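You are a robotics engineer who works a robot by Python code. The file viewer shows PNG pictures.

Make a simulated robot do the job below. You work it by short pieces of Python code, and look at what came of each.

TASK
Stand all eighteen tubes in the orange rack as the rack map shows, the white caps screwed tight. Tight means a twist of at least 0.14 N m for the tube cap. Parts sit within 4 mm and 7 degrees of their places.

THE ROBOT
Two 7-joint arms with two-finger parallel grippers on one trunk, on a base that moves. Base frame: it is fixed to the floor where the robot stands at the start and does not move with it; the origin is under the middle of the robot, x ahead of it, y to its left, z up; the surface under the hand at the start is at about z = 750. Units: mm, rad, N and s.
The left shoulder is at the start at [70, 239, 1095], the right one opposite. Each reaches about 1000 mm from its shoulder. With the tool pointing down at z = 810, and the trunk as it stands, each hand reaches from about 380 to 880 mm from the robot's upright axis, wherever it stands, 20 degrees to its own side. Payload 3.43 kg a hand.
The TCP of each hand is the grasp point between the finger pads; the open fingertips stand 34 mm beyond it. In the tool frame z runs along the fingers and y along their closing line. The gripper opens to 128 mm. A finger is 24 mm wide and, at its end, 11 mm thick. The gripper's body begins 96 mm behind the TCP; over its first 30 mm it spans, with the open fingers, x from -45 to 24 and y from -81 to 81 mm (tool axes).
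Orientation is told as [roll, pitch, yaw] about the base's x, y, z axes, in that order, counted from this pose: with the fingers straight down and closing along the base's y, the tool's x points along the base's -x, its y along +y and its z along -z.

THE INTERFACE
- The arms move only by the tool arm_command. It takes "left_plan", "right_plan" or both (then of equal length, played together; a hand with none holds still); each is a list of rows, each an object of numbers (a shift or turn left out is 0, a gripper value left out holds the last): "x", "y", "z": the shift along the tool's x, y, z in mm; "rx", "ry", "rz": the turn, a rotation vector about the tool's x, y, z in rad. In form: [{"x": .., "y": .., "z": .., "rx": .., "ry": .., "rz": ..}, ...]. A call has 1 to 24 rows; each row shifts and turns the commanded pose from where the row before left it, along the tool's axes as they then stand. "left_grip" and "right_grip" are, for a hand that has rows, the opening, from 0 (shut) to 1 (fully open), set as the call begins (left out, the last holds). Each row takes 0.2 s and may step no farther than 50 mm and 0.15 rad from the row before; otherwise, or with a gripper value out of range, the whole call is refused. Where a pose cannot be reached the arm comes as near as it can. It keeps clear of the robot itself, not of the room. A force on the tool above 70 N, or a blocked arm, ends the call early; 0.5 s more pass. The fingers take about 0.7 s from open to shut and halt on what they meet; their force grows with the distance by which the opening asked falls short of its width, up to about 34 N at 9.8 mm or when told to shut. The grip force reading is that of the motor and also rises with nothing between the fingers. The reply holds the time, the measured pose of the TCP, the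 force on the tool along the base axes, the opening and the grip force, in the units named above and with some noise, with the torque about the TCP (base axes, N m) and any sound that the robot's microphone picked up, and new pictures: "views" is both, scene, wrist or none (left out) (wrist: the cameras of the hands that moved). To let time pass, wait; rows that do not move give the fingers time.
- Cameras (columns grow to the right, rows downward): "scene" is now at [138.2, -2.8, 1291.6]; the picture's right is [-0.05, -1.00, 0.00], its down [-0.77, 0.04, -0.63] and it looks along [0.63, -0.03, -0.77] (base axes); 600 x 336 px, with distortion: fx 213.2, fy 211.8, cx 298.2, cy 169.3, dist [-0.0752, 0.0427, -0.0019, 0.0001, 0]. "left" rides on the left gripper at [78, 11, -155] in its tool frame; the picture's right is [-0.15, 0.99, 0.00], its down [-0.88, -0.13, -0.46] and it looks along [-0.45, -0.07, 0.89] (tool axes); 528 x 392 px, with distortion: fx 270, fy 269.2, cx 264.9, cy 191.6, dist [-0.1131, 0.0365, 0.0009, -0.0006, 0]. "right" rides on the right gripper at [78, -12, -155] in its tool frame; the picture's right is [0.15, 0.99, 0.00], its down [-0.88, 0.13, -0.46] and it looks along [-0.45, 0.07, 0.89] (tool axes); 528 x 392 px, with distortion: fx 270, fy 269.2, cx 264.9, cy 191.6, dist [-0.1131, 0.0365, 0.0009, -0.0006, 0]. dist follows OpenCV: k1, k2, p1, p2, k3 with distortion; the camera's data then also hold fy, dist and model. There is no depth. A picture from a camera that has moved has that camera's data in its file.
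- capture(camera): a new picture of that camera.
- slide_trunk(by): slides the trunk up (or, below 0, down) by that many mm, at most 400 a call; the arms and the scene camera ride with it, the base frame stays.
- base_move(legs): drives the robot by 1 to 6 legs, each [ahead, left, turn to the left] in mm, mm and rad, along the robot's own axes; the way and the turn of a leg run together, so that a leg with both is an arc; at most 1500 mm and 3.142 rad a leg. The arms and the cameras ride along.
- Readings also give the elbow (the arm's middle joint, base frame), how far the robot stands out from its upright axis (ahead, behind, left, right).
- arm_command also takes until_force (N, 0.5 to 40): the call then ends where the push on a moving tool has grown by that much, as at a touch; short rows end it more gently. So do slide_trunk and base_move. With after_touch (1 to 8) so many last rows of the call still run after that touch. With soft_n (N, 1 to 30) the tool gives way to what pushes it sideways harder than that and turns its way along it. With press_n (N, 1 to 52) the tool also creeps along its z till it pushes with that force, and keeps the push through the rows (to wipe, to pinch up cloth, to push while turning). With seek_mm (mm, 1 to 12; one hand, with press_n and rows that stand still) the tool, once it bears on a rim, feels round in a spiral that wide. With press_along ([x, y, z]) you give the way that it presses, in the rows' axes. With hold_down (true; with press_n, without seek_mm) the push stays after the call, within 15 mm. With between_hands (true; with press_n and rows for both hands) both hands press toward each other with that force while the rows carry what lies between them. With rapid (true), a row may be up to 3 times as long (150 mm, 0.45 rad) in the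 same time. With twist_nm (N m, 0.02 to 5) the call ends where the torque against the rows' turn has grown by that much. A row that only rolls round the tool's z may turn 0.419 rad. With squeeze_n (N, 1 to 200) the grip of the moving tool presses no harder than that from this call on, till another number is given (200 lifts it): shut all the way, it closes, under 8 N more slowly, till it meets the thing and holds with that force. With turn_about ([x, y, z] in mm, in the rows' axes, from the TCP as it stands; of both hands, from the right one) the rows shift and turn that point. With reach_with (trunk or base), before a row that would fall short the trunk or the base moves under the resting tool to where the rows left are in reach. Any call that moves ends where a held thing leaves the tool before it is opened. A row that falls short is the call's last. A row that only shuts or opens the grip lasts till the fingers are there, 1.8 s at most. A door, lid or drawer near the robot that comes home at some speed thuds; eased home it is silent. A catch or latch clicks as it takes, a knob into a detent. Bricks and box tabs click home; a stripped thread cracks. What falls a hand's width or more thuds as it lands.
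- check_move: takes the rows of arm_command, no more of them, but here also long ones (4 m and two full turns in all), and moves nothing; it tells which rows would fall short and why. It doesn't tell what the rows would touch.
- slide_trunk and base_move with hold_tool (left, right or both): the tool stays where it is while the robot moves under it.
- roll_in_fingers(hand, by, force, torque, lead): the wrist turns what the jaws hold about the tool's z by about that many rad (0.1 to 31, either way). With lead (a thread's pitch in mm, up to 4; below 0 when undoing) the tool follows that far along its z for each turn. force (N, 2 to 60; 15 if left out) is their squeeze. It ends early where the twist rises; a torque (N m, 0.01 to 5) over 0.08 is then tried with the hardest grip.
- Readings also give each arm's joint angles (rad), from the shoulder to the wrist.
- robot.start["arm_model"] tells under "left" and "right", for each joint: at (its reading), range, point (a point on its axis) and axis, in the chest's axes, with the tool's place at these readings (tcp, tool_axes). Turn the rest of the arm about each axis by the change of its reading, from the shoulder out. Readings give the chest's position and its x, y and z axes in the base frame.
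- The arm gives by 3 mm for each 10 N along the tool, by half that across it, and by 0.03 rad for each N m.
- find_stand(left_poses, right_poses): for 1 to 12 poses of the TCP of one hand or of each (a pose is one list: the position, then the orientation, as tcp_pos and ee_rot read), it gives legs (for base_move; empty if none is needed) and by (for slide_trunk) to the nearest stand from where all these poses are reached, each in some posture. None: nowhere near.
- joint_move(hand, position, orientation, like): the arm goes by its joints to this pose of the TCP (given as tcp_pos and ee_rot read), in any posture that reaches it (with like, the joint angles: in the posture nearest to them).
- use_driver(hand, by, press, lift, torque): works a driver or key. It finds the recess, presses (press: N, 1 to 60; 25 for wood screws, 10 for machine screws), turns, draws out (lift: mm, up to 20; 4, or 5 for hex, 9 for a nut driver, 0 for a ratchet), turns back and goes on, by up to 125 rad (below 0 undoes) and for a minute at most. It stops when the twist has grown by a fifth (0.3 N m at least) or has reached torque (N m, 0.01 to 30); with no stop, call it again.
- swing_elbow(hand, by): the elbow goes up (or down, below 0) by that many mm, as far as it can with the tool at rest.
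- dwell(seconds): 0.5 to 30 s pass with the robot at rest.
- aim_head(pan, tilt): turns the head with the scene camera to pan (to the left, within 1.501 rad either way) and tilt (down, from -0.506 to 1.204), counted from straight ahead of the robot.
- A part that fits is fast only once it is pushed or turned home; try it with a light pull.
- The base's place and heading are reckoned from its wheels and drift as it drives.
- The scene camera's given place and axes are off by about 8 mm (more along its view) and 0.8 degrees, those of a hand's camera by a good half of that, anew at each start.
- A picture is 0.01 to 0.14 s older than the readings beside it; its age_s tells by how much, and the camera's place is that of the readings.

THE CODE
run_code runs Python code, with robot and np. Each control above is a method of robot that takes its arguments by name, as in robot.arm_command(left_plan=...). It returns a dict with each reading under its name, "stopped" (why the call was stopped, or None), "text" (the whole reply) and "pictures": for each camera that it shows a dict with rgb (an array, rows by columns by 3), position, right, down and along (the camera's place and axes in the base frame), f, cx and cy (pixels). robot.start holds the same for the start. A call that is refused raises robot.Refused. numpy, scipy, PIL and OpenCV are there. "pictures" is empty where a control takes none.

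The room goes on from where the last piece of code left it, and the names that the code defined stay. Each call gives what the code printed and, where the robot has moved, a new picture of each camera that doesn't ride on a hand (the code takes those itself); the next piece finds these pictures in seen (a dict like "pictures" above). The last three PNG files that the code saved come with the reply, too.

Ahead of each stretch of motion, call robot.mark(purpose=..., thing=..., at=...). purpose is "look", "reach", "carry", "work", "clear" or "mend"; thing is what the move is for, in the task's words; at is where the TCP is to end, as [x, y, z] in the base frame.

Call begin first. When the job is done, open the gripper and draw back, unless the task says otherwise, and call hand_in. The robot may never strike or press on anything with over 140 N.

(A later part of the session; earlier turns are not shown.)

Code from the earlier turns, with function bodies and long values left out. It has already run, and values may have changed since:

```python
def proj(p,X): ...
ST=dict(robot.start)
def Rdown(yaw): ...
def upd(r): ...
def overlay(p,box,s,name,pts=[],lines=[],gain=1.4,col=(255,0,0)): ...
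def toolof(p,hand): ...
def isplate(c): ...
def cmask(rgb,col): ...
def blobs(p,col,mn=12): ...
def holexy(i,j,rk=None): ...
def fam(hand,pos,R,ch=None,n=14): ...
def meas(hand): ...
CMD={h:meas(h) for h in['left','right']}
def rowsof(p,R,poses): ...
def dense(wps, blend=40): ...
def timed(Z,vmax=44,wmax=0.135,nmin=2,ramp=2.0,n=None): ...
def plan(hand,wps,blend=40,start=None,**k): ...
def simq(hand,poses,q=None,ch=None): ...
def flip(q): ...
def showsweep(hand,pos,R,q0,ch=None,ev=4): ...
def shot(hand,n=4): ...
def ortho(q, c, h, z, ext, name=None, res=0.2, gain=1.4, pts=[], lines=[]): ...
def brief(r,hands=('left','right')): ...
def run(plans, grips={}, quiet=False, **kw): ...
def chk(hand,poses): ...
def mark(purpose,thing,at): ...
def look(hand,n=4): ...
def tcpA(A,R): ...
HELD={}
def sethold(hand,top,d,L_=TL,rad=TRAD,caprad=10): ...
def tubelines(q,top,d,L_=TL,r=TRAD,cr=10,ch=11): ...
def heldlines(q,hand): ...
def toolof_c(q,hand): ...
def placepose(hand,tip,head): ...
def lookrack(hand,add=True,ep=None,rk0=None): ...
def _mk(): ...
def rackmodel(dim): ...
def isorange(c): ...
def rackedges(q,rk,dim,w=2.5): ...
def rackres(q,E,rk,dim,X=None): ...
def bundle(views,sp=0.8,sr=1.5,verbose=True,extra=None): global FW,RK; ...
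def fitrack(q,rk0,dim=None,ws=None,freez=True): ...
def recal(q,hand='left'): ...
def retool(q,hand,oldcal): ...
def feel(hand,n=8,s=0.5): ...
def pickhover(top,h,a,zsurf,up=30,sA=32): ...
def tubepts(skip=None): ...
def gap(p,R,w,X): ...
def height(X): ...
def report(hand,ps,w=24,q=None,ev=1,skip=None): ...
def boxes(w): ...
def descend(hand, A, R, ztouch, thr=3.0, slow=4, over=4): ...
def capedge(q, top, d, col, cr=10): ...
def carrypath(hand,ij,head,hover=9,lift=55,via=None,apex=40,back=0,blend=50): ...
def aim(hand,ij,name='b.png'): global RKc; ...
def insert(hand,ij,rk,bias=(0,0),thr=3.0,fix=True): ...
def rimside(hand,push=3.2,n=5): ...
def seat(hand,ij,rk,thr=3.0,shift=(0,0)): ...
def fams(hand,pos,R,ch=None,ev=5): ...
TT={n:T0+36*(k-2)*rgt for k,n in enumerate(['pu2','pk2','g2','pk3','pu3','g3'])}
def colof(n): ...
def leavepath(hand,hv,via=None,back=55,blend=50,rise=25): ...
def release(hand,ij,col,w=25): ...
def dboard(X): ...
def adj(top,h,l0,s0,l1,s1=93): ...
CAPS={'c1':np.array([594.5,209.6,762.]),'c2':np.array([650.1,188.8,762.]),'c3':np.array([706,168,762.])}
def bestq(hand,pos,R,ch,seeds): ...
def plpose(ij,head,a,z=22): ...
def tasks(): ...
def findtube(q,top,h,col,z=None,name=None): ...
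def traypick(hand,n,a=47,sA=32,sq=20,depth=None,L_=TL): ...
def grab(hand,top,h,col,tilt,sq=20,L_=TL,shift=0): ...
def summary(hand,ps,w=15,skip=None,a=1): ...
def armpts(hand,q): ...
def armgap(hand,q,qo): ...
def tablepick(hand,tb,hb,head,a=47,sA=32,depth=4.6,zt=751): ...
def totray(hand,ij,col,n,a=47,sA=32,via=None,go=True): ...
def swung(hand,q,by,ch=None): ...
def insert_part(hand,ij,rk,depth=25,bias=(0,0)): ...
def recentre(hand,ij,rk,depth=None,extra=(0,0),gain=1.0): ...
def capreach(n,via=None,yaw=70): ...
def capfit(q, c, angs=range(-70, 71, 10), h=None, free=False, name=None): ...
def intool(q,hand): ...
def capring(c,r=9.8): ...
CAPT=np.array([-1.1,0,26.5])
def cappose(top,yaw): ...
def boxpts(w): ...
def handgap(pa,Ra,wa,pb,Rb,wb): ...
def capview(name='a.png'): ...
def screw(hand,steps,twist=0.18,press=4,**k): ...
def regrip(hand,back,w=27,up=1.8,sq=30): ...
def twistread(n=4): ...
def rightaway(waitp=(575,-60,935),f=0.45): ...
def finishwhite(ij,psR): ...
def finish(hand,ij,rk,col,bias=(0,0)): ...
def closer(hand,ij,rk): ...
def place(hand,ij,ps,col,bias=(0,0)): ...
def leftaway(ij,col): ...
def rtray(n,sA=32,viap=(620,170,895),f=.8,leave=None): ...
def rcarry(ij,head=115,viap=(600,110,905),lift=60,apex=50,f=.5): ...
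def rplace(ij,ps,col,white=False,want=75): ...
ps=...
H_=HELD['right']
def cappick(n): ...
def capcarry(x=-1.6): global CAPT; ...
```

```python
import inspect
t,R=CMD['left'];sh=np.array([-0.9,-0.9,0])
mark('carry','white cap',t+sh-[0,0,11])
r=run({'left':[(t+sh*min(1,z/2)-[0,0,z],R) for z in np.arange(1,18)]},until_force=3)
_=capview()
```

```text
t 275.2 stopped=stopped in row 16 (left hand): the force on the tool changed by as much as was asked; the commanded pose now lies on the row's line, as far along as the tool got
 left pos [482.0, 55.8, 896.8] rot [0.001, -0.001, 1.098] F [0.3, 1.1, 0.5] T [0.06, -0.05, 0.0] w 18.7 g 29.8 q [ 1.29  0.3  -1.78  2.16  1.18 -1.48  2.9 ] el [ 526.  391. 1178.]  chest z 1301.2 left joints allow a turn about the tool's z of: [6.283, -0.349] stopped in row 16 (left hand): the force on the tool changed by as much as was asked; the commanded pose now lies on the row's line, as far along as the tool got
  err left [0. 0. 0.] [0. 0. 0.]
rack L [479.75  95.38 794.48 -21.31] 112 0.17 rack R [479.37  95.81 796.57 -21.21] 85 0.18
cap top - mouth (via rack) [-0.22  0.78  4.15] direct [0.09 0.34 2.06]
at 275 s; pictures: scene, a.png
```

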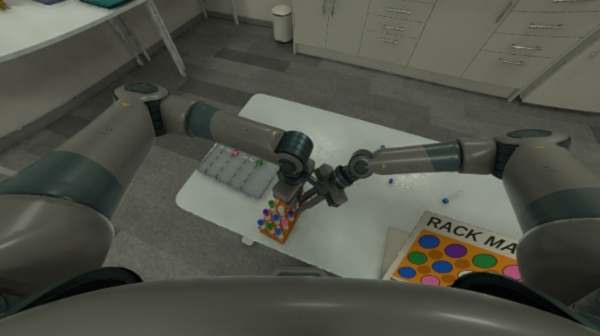

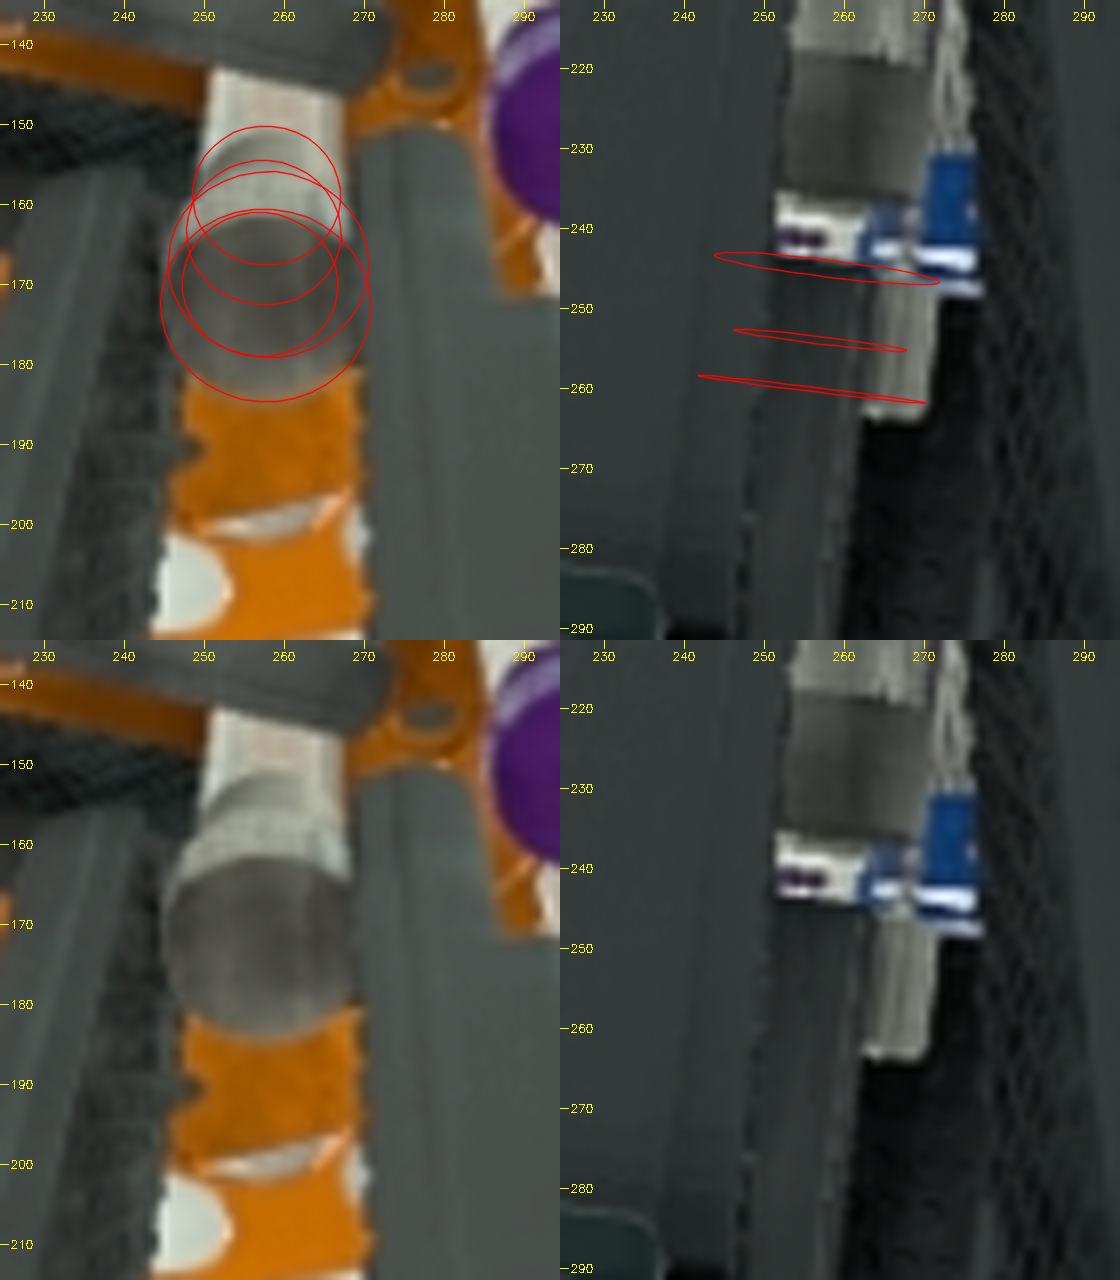

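```python
mark('work','white cap',CMD['left'][0]-[0,0,3])
r=screw('left',[.25]+[.41]*12+[.25,.18,.12,.1,.08,.08,.07,.07,.07,.06],twist=0.18,press=4)
print(r['text'][-700:])
_=twistread(2)
```

```text
t 281.4 stopped=stopped in row 22 (left hand): the torque grew by the amount asked; the commanded pose is now the measured one
 left pos [481.2, 56.6, 895.3] rot [0.004, -0.006, 1.283] F [0.4, 0.1, -1.1] T [0.0, -0.02, -0.04] w 18.7 g 29.6 q [ 1.84 -0.04 -2.42  2.15  1.3  -0.72 -2.91] el [ 556.  256. 1392.]
 right pos [492.5, 34.3, 836.1] rot [-0.006, -0.827, 2.005] F [0.4, 0.4, -1.7] T [0.02, 0.02, 0.01] w 14.5 g 24.7 q [ 1.1   0.66 -1.84  1.94 -1.48  0.55  2.22] el [ 524. -434. 1133.]  chest z 1301.2 left joints allow a turn about the tool's z of: [0.175, -6.283] stopped in row 22 (left hand): the torque grew by the amount asked; the commanded pose is now the measured one
turned 6.1 of 6.25 dz -1.5
2.005]
right_contact_force: [0.4, 0.4, -1.7]
right_wrist_torque: [0.02, 0.02, 0.01]
right_gripper_width: 14.5
right_grasp_force: 24.7
right_joint angles: [1.101, 0.665, -1.845, 1.941, -1.484, 0.546, 2.217]
right_elbow: [523.7, -434.4, 1133.0]
left joints allow a turn about the tool's z of: [0.175, -6.283]
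trunk travel left (down, up): [-781.0, 159.0]
robot x, y, heading: [87.5, 8.4, 0.102]
stands out: [570.0, 299.0, 307.0, 557.0]
chest position: [97.2, 3.5, 1301.2]
chest axes: [[0.9945, 0.1044, -0.0039], [-0.1044, 0.9945, 0.001], [0.004, -0.0006, 1.0]]
head pan, tilt: [0.002, 0.998]
stopped in row 22 (left hand): the torque grew by the amount asked; the commanded pose is now the measured one
twist L,R [-0.05 -0.06] [[-0.04, -0.06], [-0.07, -0.06]]
at 282 s; pictures: scene
```

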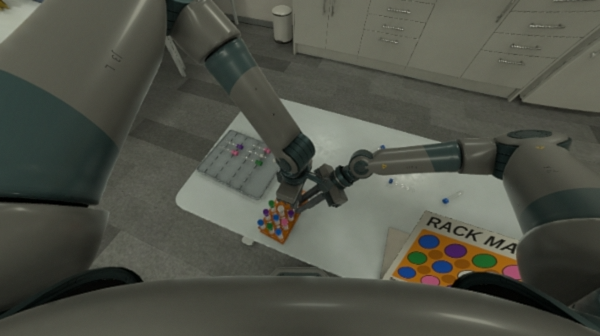

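```python
r=upd(robot.arm_command(left_plan=[{'rz':.035},{'rz':.035},{}]));brief(r);CMD['left']=meas('left')
_=twistread(3)
```

```text
t 283.8 stopped=None
 left pos [481.2, 56.4, 895.1] rot [0.004, -0.007, 1.222] F [1.8, -0.1, -0.7] T [-0.02, -0.1, 0.24] w 18.7 g 29.4 q [ 1.85 -0.04 -2.42  2.15  1.3  -0.71 -2.97] el [ 554.  255. 1396.]
 right pos [493.3, 32.4, 835.7] rot [-0.006, -0.826, 1.998] F [-1.4, 0.2, -1.3] T [0.03, -0.04, -0.17] w 14.5 g 24.9 q [ 1.1   0.67 -1.85  1.94 -1.49  0.54  2.23] el [ 524. -436. 1132.]  chest z 1301.2 left joints allow a turn about the tool's z of: [0.0, -6.283]
twist L,R [0.21 0.23] [[0.22, 0.21, 0.19], [0.21, 0.26, 0.23]]
at 285 s; pictures: scene
```

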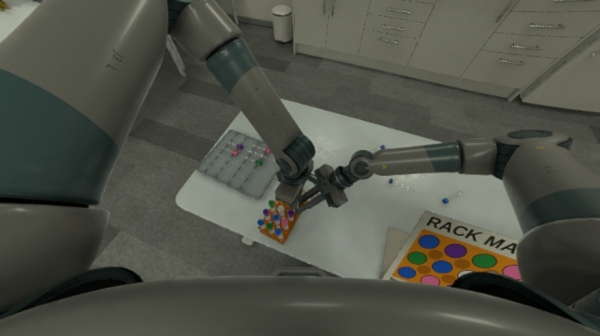

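```python
_=capview()
q=look('right',8);overlay(q,(200,150,330,300),6,'b.png',gain=1.4)
```

```text
rack L [479.81  94.81 795.55 -21.34] 116 0.2 rack R [479.57  94.89 796.13 -21.2 ] 90 0.12
cap top - mouth (via rack) [-0.32  0.45  1.39] direct [-0.18  0.37  0.81]
at 285 s; pictures: a.png, b.png
```

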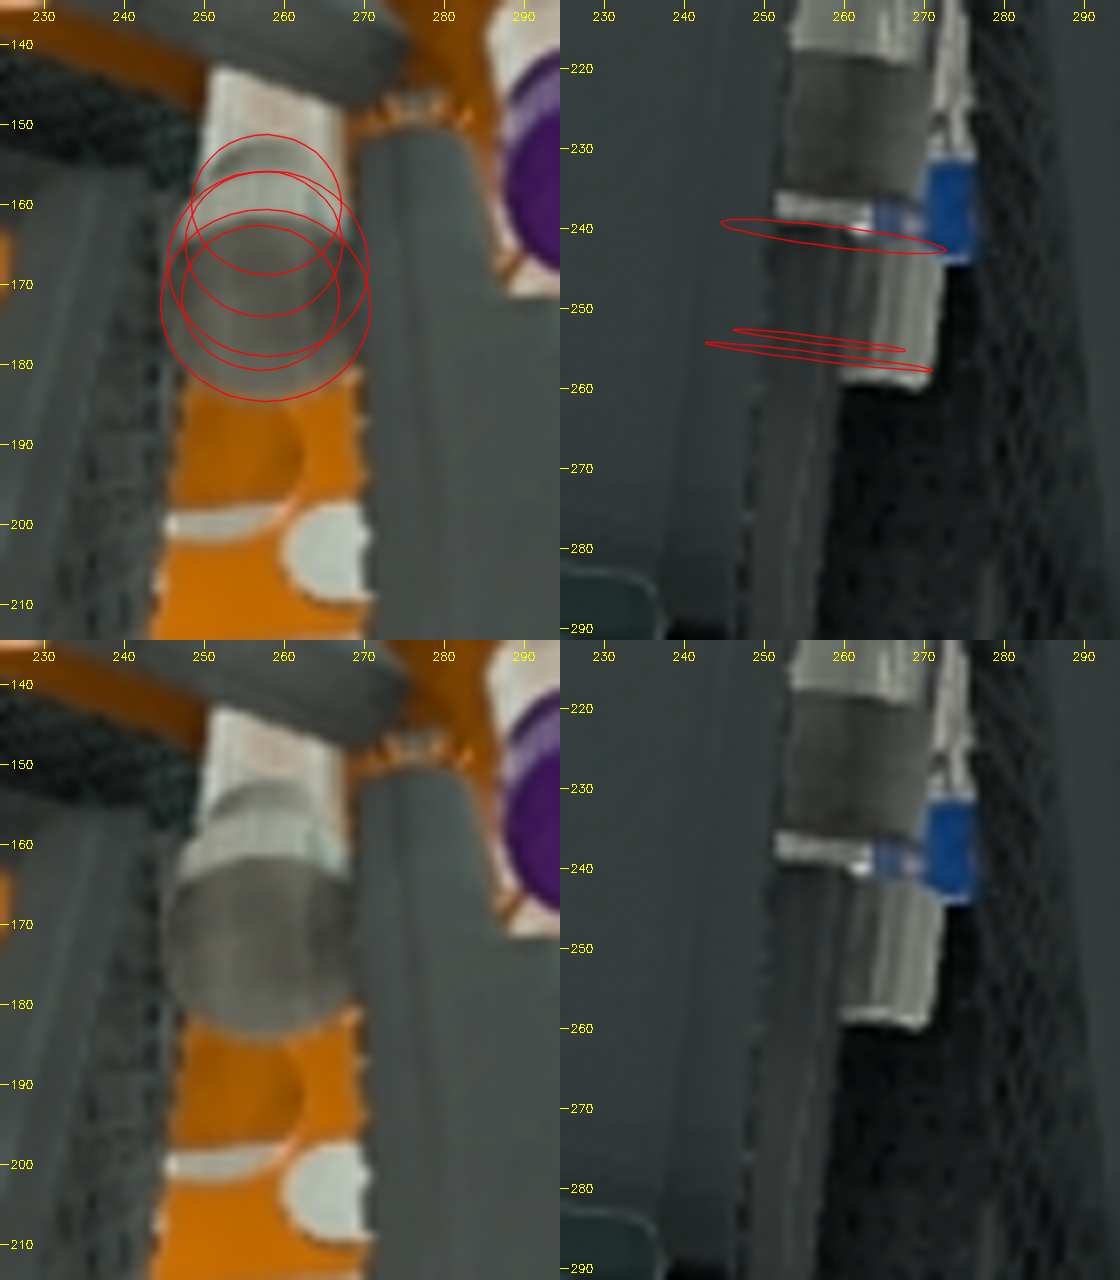

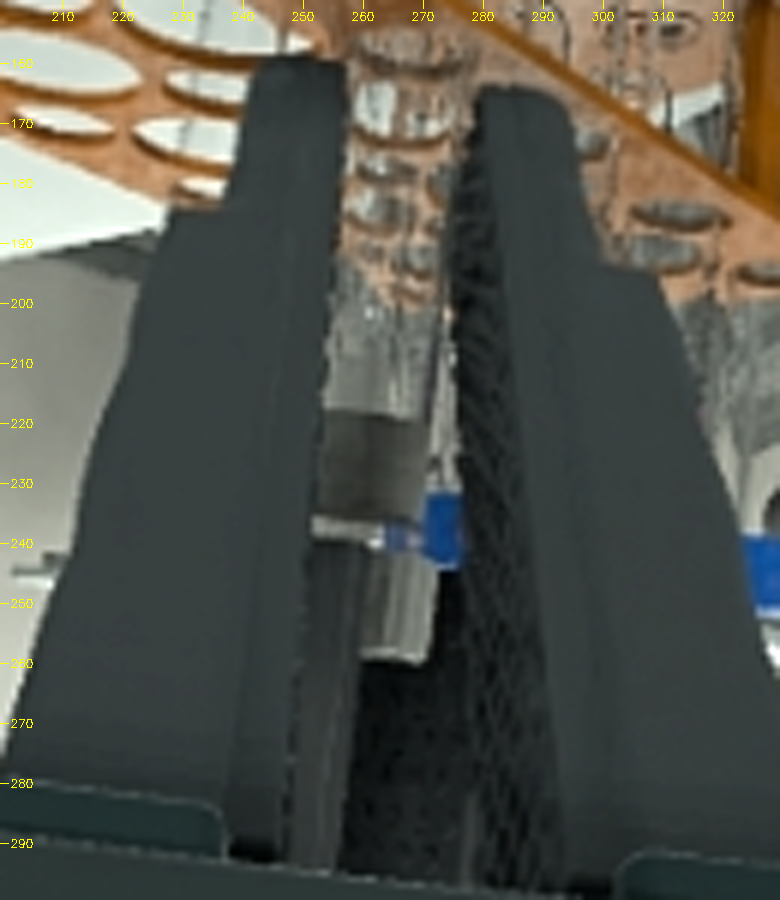

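```python
src=inspect.getsource(finishwhite).replace("def finishwhite(ij,psR):","def finishwhite(ij,psR,half=None):").replace("np.round((yaw-rk[3])/180)","(np.round((yaw-rk[3])/180) if half is None else half)")
exec(src)
psR,o=rightaway()
if o[:,2].min()>5 and o[:,6:].min()>25: rk=finishwhite((3,0),psR,half=1)
brief(ST)
```

```text
13 rows; min fingZ 34@1 bodyZ 133@1 body-tube 155@1 fing-tube 40@1 tipZ 999@1 held-tube 999@1 board 70@1 self 227@1 other 5@1 IK True [ 1.36  0.85 -1.8   2.1  -1.65  0.8   1.35]
t 285.3 stopped=None
 left pos [482.3, 56.1, 894.2] rot [0.002, -0.007, 1.222] F [3.0, 0.4, 0.4] T [0.03, -0.11, 0.19] w 18.7 g 30.4 q [ 1.85 -0.04 -2.42  2.15  1.3  -0.71 -2.96] el [ 554.  253. 1393.]
 right pos [493.2, 32.5, 835.4] rot [-0.007, -0.825, 1.999] F [-3.3, -1.1, -0.2] T [0.01, -0.05, -0.16] w 14.5 g 25.1 q [ 1.1   0.67 -1.85  1.94 -1.49  0.54  2.23] el [ 524. -436. 1132.]  chest z 1301.2
at 285 s; pictures: none, as the robot has not moved
```

```python
print(o[:,8].round())
tL,RL=meas('left');print([round(min(handgap(tL,RL,19,p,R_,25)),1) for p,R_ in [meas('right')]+psR[:5]])
if np.all(np.diff(o[:6,8])>0): rk=finishwhite((3,0),psR,half=1)
brief(ST)
```

```text
[ 6. 22. 30. 38. 46. 53. 60. 63. 66. 67. 67. 68.]
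[np.float64(9.7), np.float64(10.1), np.float64(12.5), np.float64(23.5), np.float64(28.6), np.float64(35.1)]
  err right [-0.5  3.8 -0.1] [-0.28  0.62 -0.27]
  err right [-0.2  4.1 -0.9] [1.95 3.27 2.77]
cap top - hole [-0.78  0.19 72.08] 158 0.14
yaw 69.63729784657289 -> 158.65053122051458
t 294.4 stopped=stopped in row 20 (left hand): the force on the tool changed by as much as was asked; the commanded pose now lies on the row's line, as far along as the tool got
 left pos [484.1, 57.0, 879.2] rot [0.001, -0.004, 2.771] F [0.0, 0.3, 0.4] T [0.04, -0.03, 0.0] w 18.7 g 30.3 q [ 1.59  0.16 -2.17  2.14  1.24 -1.06 -1.57] el [ 557.  336. 1289.]  chest z 1297.0 left joints allow a turn about the tool's z of: [1.571, -5.061] stopped in row 20 (left hand): the force on the tool changed by as much as was asked; the commanded pose now lies on the row's line, as far along as the tool got
cap top - hole [ 0.06 -0.31 55.54] 159 0.16
t 294.4 stopped=stopped in row 20 (left hand): the force on the tool changed by as much as was asked; the commanded pose now lies on the row's line, as far along as the tool got
 left pos [484.1, 57.0, 879.2] rot [0.001, -0.004, 2.771] F [0.0, 0.3, 0.4] T [0.04, -0.03, 0.0] w 18.7 g 30.3 q [ 1.59  0.16 -2.17  2.14  1.24 -1.06 -1.57] el [ 557.  336. 1289.]
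 right pos [575.0, -55.9, 933.9] rot [-0.55, -0.13, 3.114] F [-0.7, 0.1, 0.0] T [-0.02, 0.04, -0.02] w 25.3 g 0.0 q [ 1.36  0.85 -1.78  2.12 -1.65  0.81  1.36] el [ 516. -492. 1227.]  chest z 1297.0
at 294 s; pictures: scene, b.png
```

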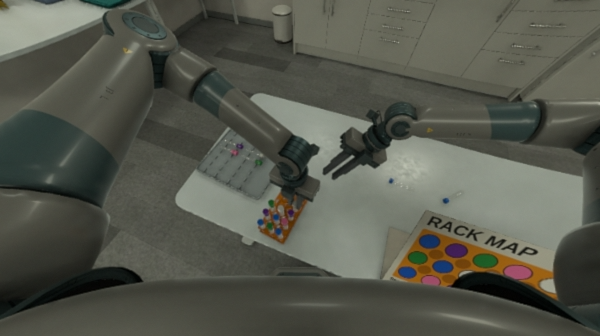

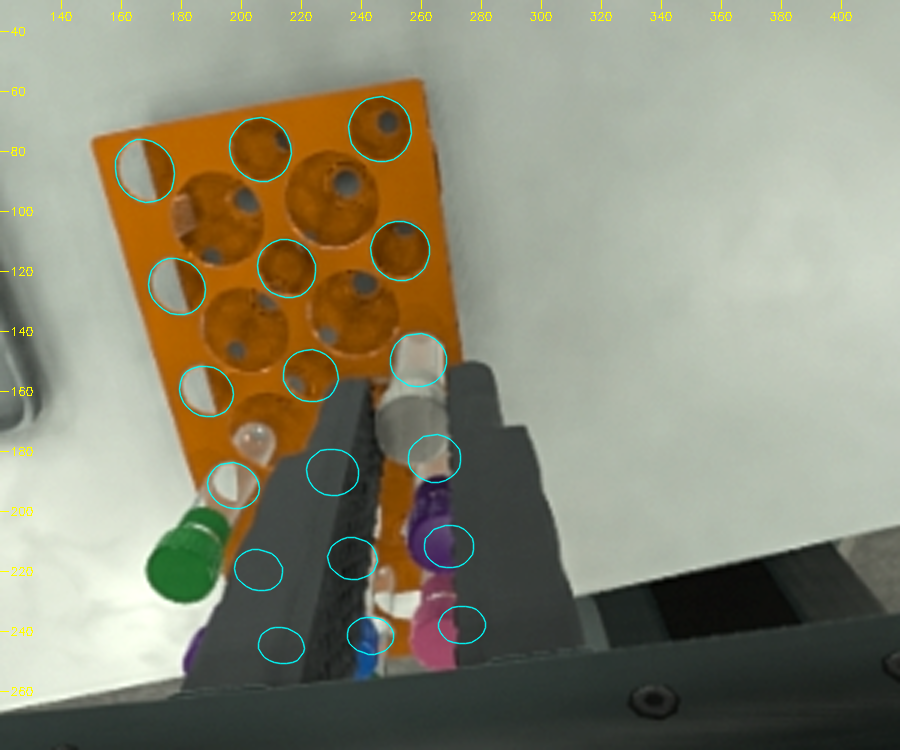

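```python
RKc=rk.copy();print(RKc)
ok=totray('left',(3,0),'white','pu3')
if ok:
    q=traypick('left','pu3',depth=5.0)
    if q is not None:
        ps=carrypath('left',(3,1),-155,apex=45);o=summary('left',ps+[(ps[-1][0]-[0,0,52],ps[-1][1])])
```

```text
[478.85  96.13 794.78 -21.14]
18 rows; min fingZ -18@17 bodyZ 54@17 body-tube 154@6 fing-tube 32@1 tipZ 999@1 held-tube 999@1 board 243@1 self 186@1 other 45@1 IK True [ 1.38  0.23 -2.3   1.23  1.02 -1.32 -0.65]
every row is in reach
label far edge 28.1 centre -1.4 width 15.4 ds -0.3
t 302.6 stopped=stopped in row 12 (left hand): the force on the tool changed by as much as was asked; the commanded pose now lies on the row's line, as far along as the tool got
 left pos [760.6, 341.6, 787.5] rot [0.0, 0.748, -1.919] F [0.0, -0.7, 0.0] T [-0.02, 0.04, -0.01] w 24.6 g 0.1 q [ 1.33  0.28 -2.17  1.26  0.93 -1.4  -0.68] el [ 526.  385. 1182.]  chest z 1296.9 left joints allow a turn about the tool's z of: [2.443, -4.887] stopped in row 12 (left hand): the force on the tool changed by as much as was asked; the commanded pose now lies on the row's line, as far along as the tool got
  err left [0. 0. 0.] [0. 0. 0.]
A [765.65 355.52 754.86]
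label far edge 29.6 centre 1.8 width 15.2 ds 0.9
A cam [766.57 355.64 753.86] off -0.1
width 14.8 20.4 [0.4, 0.0, 0.2]
ds 1.4
{'top': array([-30.14,   0.  ,   9.71]), 'd': array([0.73, 0.  , 0.68]), 'L': 100, 'r': 7.4, 'cr': 10, 'tip': array([43.1 ,  0.  , 77.79]), 'a': np.float64(47.08929606925895)} sA 30.30382705972988 depth 4.999928799730499
17 rows; min fingZ 9@16 bodyZ 86@16 body-tube 97@16 fing-tube 12@16 tipZ -43@16 held-tube 16@16 board 348@15 self 302@15 other 92@16 IK True [ 1.15  0.4  -1.73  1.44  2.04 -1.4  -1.91]
at 304 s; pictures: scene, a.png
```

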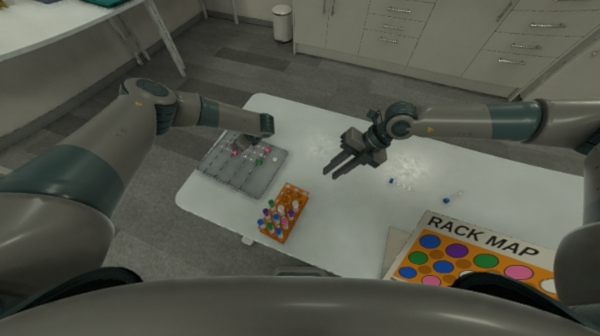

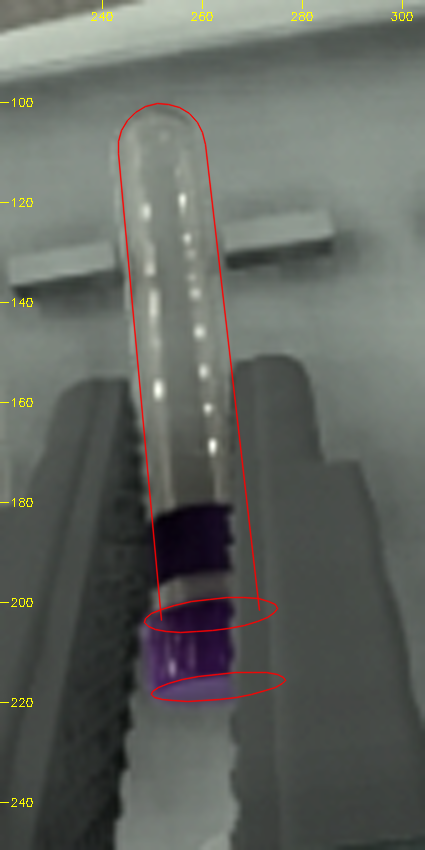

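```python
ok=place('left',(3,1),ps,'purple');print(ok)
```

```text
rack [477.65  96.06 795.22 -21.3 ] d [-1.2  -0.06  0.44 -0.15] 197 0.13 | axis-hole [0.55 1.2 ] tip above 6.9 lean mrad [ 6.53 -3.37]
slip -0.4
t 311.9 stopped=stopped in row 19 (left hand): the force on the tool changed by as much as was asked; the commanded pose now lies on the row's line, as far along as the tool got
 left pos [518.6, 98.5, 838.2] rot [0.006, -0.818, -2.706] F [-0.3, -0.1, 0.7] T [0.03, 0.02, 0.02] w 14.8 g 19.5 q [ 1.14  0.41 -1.71  1.47  2.02 -1.4  -1.88] el [ 488.  429. 1124.]  chest z 1295.8 left joints allow a turn about the tool's z of: [1.047, -5.411] stopped in row 19 (left hand): the force on the tool changed by as much as was asked; the commanded pose now lies on the row's line, as far along as the tool got
depth by reading 41.7
rack [478.5   94.95 795.48 -21.23] d [ 0.85 -1.11  0.26  0.07] 149 0.17 | axis-hole [ 0.65 -0.25] tip above -43.5 lean mrad [ 6.27 -1.49]
SEATED 43.5
True
at 312 s; pictures: scene, b.png, c.png
```

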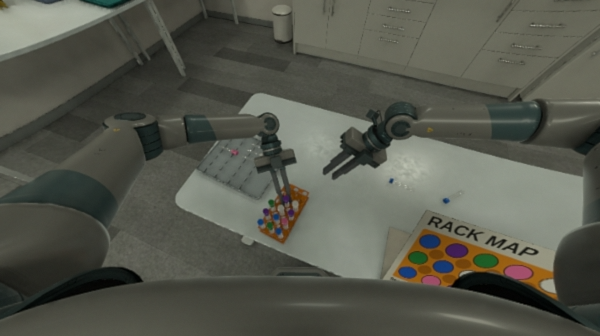

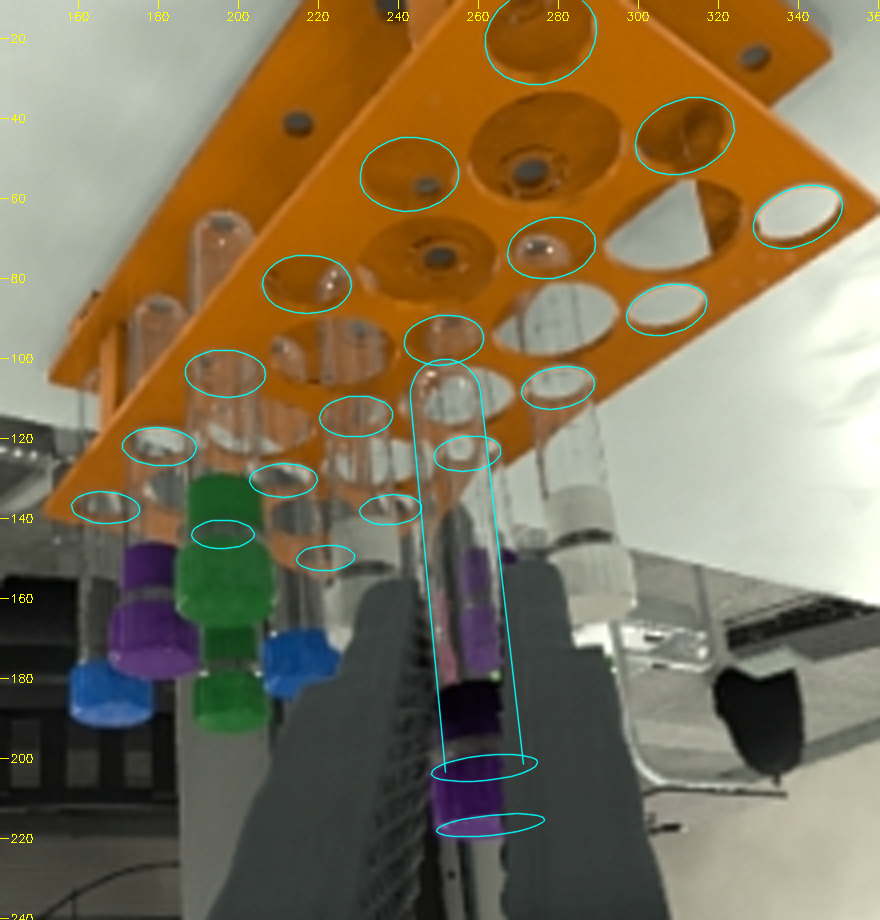

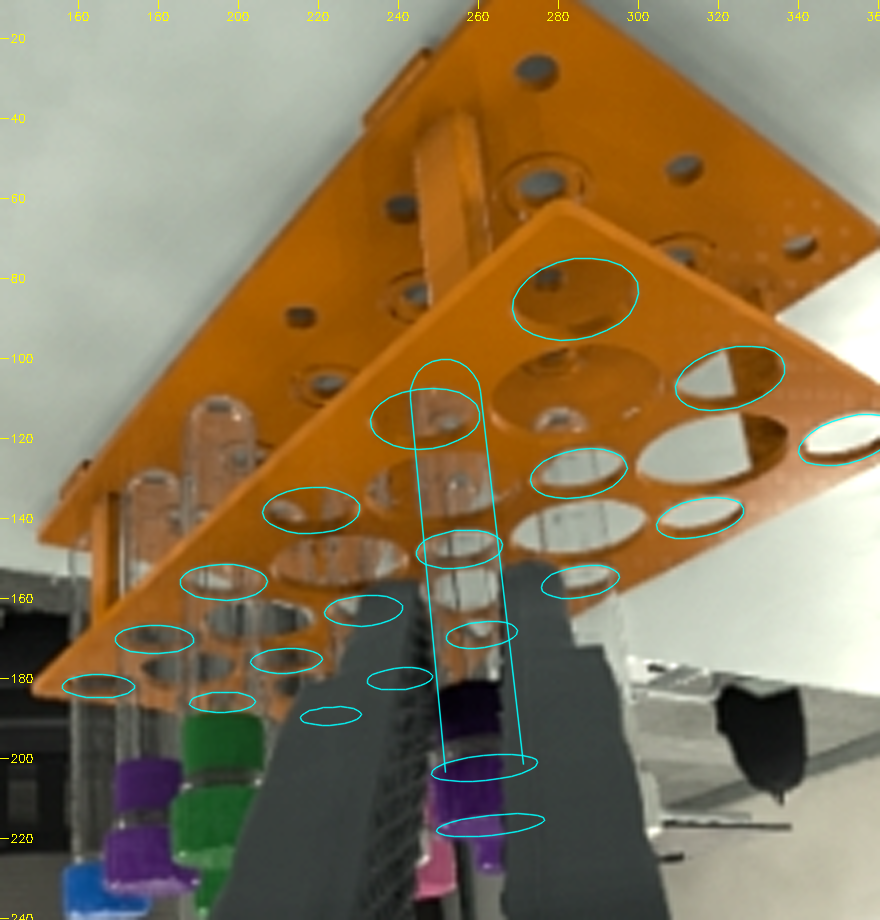

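```python
ok=totray('left',(3,1),'purple','pk3')
if ok:
    q=traypick('left','pk3',depth=5.0)
    if q is not None:
        ps=carrypath('left',(3,2),-155,apex=45);o=summary('left',ps+[(ps[-1][0]-[0,0,52],ps[-1][1])])
```

```text
17 rows; min fingZ -18@16 bodyZ 54@16 body-tube 140@1 fing-tube 19@1 tipZ 999@1 held-tube 999@1 board 375@1 self 316@1 other 115@1 IK True [ 1.33  0.35 -2.17  1.39  0.88 -1.44 -0.62]
every row is in reach
label far edge 27.9 centre -2.45 width 15.9 ds -0.6
t 319.3 stopped=stopped in row 12 (left hand): the force on the tool changed by as much as was asked; the commanded pose now lies on the row's line, as far along as the tool got
 left pos [726.0, 354.9, 786.9] rot [0.003, 0.751, -1.919] F [-0.4, -0.3, 0.0] T [0.04, -0.02, 0.02] w 24.6 g 0.1 q [ 1.32  0.36 -2.15  1.4   0.86 -1.46 -0.62] el [ 516.  412. 1179.]  chest z 1297.9 left joints allow a turn about the tool's z of: [2.443, -4.887] stopped in row 12 (left hand): the force on the tool changed by as much as was asked; the commanded pose now lies on the row's line, as far along as the tool got
  err left [0. 0. 0.] [0. 0. 0.]
A [731.18 368.87 754.3 ]
label far edge 29.5 centre 1.3 width 15.4 ds 0.7
A cam [732.3  368.5  753.56] off -1.04
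width 14.5 17.3 [-0.6, 0.4, 0.2]
ds -0.4
{'top': array([-31.1 ,   0.  ,   8.62]), 'd': array([0.73, 0.  , 0.68]), 'L': 100, 'r': 7.4, 'cr': 10, 'tip': array([41.84,  0.  , 77.03]), 'a': np.float64(46.83892831006798)} sA 31.765928181733596 depth 4.999994953205897
17 rows; min fingZ 8@16 bodyZ 86@16 body-tube 114@16 fing-tube 11@16 tipZ -43@16 held-tube 16@16 board 380@15 self 316@15 other 124@16 IK True [ 1.16  0.44 -1.74  1.41  2.05 -1.43 -1.97]
at 321 s; pictures: scene, a.png
```

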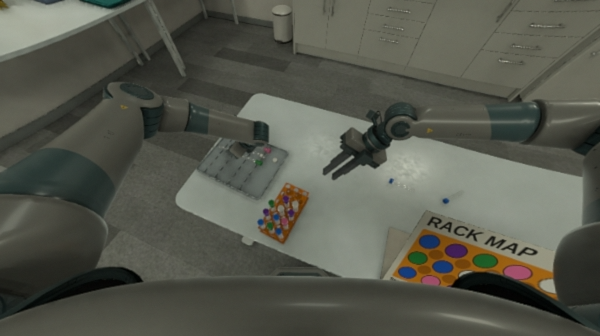

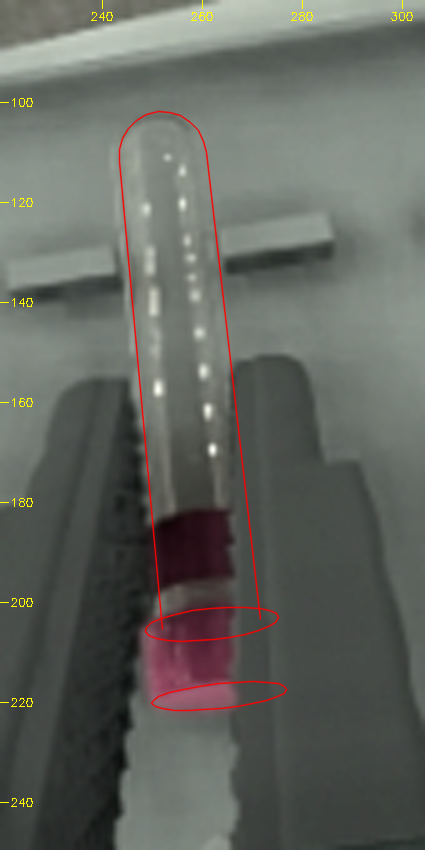

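```python
ok=place('left',(3,2),ps,'pink');print(ok)
```

```text
rack [476.68  95.58 795.14 -21.2 ] d [-1.82  0.63 -0.35  0.03] 198 0.16 | axis-hole [0.83 1.21] tip above 9.5 lean mrad [ 8.58 -2.96]
slip -0.7
t 328.6 stopped=stopped in row 19 (left hand): the force on the tool changed by as much as was asked; the commanded pose now lies on the row's line, as far along as the tool got
 left pos [530.6, 132.7, 837.5] rot [0.006, -0.814, -2.709] F [0.1, -0.6, 0.2] T [0.01, -0.04, 0.02] w 14.5 g 17.3 q [ 1.15  0.45 -1.72  1.44  2.03 -1.43 -1.95] el [ 481.  445. 1134.]  chest z 1299.0 left joints allow a turn about the tool's z of: [1.047, -5.411] stopped in row 19 (left hand): the force on the tool changed by as much as was asked; the commanded pose now lies on the row's line, as far along as the tool got
depth by reading 40.9
rack [478.54  95.18 796.01 -21.2 ] d [ 1.86 -0.39  0.87  0.  ] 104 0.16 | axis-hole [-0.52 -0.62] tip above -43.4 lean mrad [ 6.63 -0.91]
SEATED 43.4
True
at 329 s; pictures: scene, b.png, c.png
```

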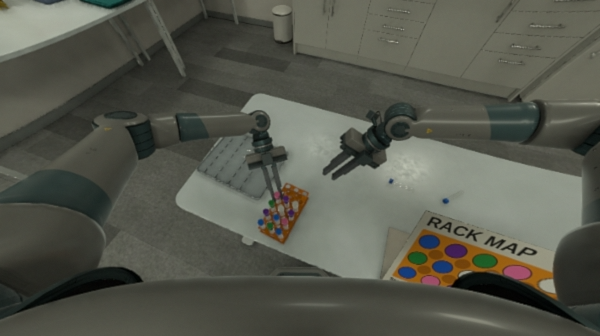

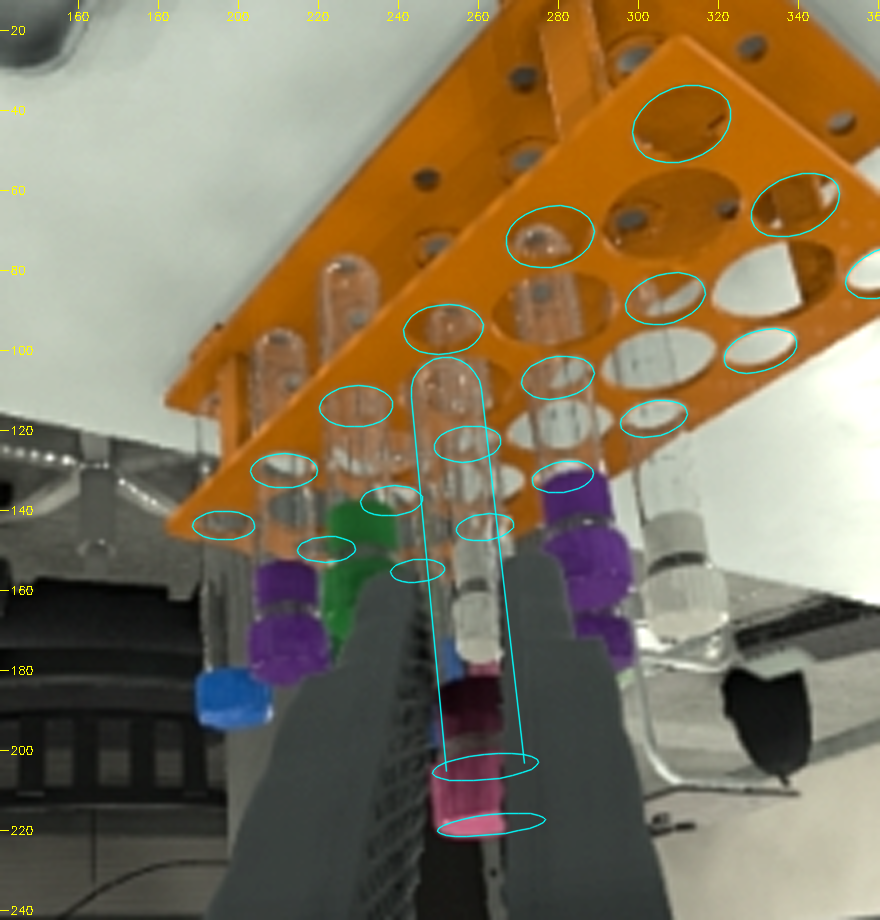

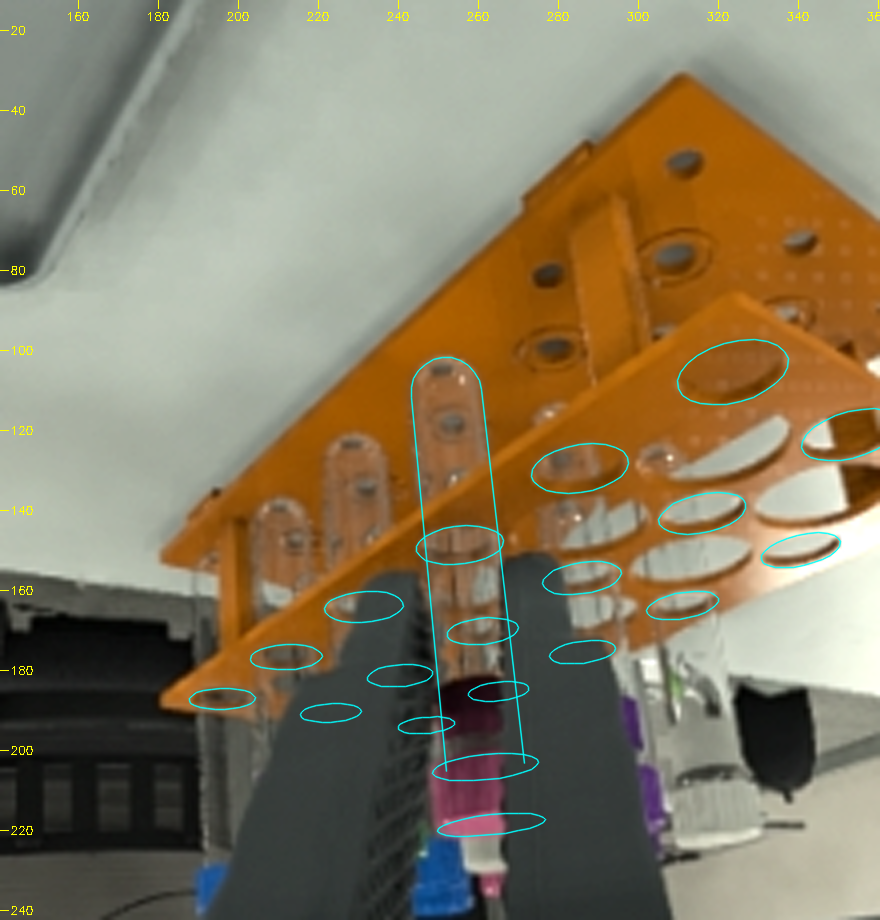

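```python
print(TT['w3'],TT['g1'],TT['pk1'],CAPS['c3'])
ok=leftaway((3,2),'pink');print(ok)
if ok and rtray('w3',sA=50):
    q=traypick('right','w3',sA=50,sq=30,depth=5.3)
    if q is not None: ps=rcarry((4,2),viap=(615,130,905))
```

```text
[714.22 212.47 760.  ] [680.37 224.73 760.  ] [748.07 200.22 760.  ] [704.  170.3 762. ]
23 rows; min fingZ 36@1 bodyZ 118@1 body-tube 138@1 fing-tube 17@1 tipZ 999@1 held-tube 999@1 board 407@1 self 293@12 other 149@1 IK True [ 1.53  1.01 -1.84  1.95  1.43 -1.3   0.59]
True
15 rows; min fingZ -18@14 bodyZ 54@14 body-tube 82@10 fing-tube 75@5 tipZ 999@1 held-tube 999@1 board 129@10 self 264@5 other 140@11 IK True [ 1.27  0.03 -2.12  1.19 -2.15  0.24  0.59]
every row is in reach
t 338.5 stopped=None
 right pos [726.4, 246.4, 814.4] rot [0.003, 0.748, -1.917] F [0.9, -0.2, -0.3] T [-0.01, -0.03, -0.01] w 25.3 g 0.0 q [ 1.31  0.07 -2.06  1.28 -2.2   0.31  0.61] el [ 595. -184. 1172.]  chest z 1299.2 right joints allow a turn about the tool's z of: [3.491, -4.538]
label far edge 28.8 centre 1.6 width 15.0 ds 1.4
t 341.5 stopped=stopped in row 12 (right hand): the force on the tool changed by as much as was asked; the commanded pose now lies on the row's line, as far along as the tool got
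 right pos [725.6, 245.5, 788.2] rot [0.003, 0.748, -1.917] F [0.9, 0.0, 1.5] T [0.02, -0.03, -0.03] w 25.3 g 0.0 q [ 1.26  0.04 -2.09  1.21 -2.2   0.26  0.6 ] el [ 587. -172. 1156.]  chest z 1301.7 right joints allow a turn about the tool's z of: [3.665, -4.538] stopped in row 12 (right hand): the force on the tool changed by as much as was asked; the commanded pose now lies on the row's line, as far along as the tool got
  err right [0. 0. 0.] [0. 0. 0.]
A [730.72 259.39 755.56]
label far edge 26.6 centre 0.2 width 15.2 ds -1.1
A cam [732.2  258.6  753.13] off 0.6
  err right [-1.75  1.22  2.47] [-3.17 -0.18 -2.52]
width 14.3 24.9 [0.8, -0.3, 0.6]
{'top': array([-43.83,   0.  ,  -3.52]), 'd': array([0.73, 0.  , 0.68]), 'L': 100, 'r': 7.4, 'cr': 10, 'tip': array([29.32,  0.  , 64.67]), 'a': np.float64(47.007973804401246)} sA 49.340097955723685 depth 5.299999136284104
24 rows; min fingZ 8@23 bodyZ 96@1 body-tube 81@23 fing-tube 10@22 tipZ -25@23 held-tube 16@23 board 80@23 self 280@22 other 140@2 IK True [ 1.09  0.53 -1.74  1.72 -1.33  0.66  2.09]
at 342 s; pictures: scene, a.png
```

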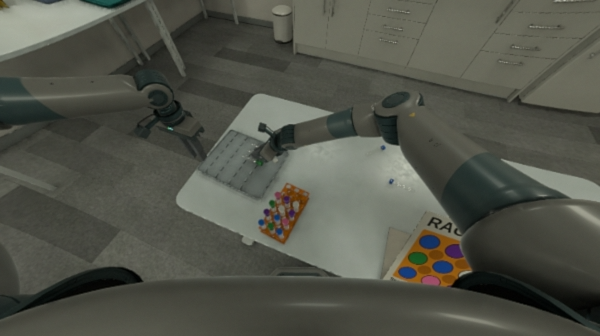

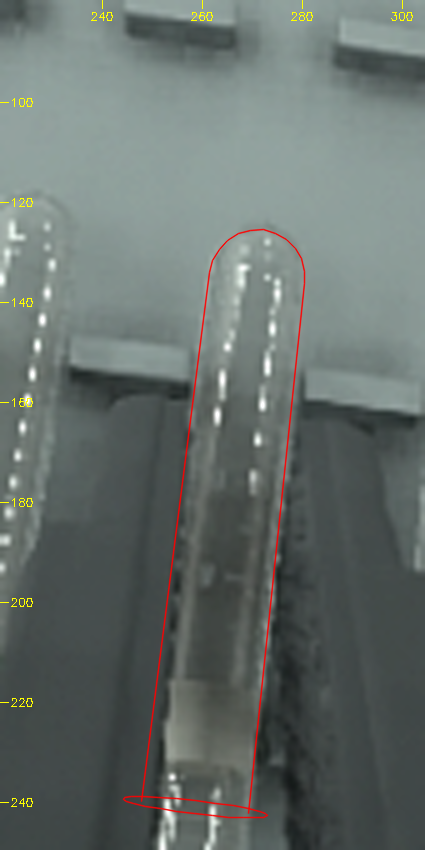

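```python
ok=rplace((4,2),ps,'white',white=True,want=62);print(ok);brief(ST)
q=look('right',8);overlay(q,(220,100,310,290),5,'a.png',gain=1.4,lines=heldlines(q,'right'))
```

```text
board along [142. 139. 136. 133. 131. 123. 106. 100.]
  err right [-3.48  2.01  2.75] [-1.31 -0.61 -3.13]
swing 0 board 65
rack [479.4   97.34 795.6  -21.08] d [ 0.85  2.16 -0.41  0.12] 78 0.23 | axis-hole [-4.21 -2.87] tip above 11.0 lean mrad [ 1.51 -4.48]
board 67 [1.152, 0.559, -1.73, 1.829, -1.381, 0.674, 2.217]
rack [480.46  96.83 797.37 -20.88] d [ 1.06 -0.51  1.77  0.19] 65 0.24 | axis-hole [0.83 0.24] tip above 1.5 lean mrad [ 1.65 -0.74]
  err right [-1.75  3.21 -0.95] [-0.57  1.04  0.99]
rack [479.71  97.46 795.89 -20.55] d [-0.74  0.64 -1.48  0.33] 69 0.21 | axis-hole [ 0.6  -0.78] tip above -25.4 lean mrad [ 2.69 -2.87]
True
t 351.0 stopped=None
 left pos [588.6, 396.8, 949.9] rot [-0.005, -0.004, -0.257] F [1.1, 0.2, 0.3] T [-0.01, 0.0, 0.0] w 24.4 g 0.0 q [ 1.51  1.03 -1.8   1.97  1.43 -1.32  0.61] el [ 349.  622. 1276.]
 right pos [550.3, 89.0, 837.0] rot [0.0, -0.819, 2.006] F [-0.1, 0.8, -0.5] T [0.01, -0.04, 0.01] w 14.3 g 24.7 q [ 1.09  0.53 -1.73  1.74 -1.36  0.67  2.13] el [ 547. -381. 1114.]  chest z 1296.5
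at 351 s; pictures: scene, b.png, c.png, a.png
```

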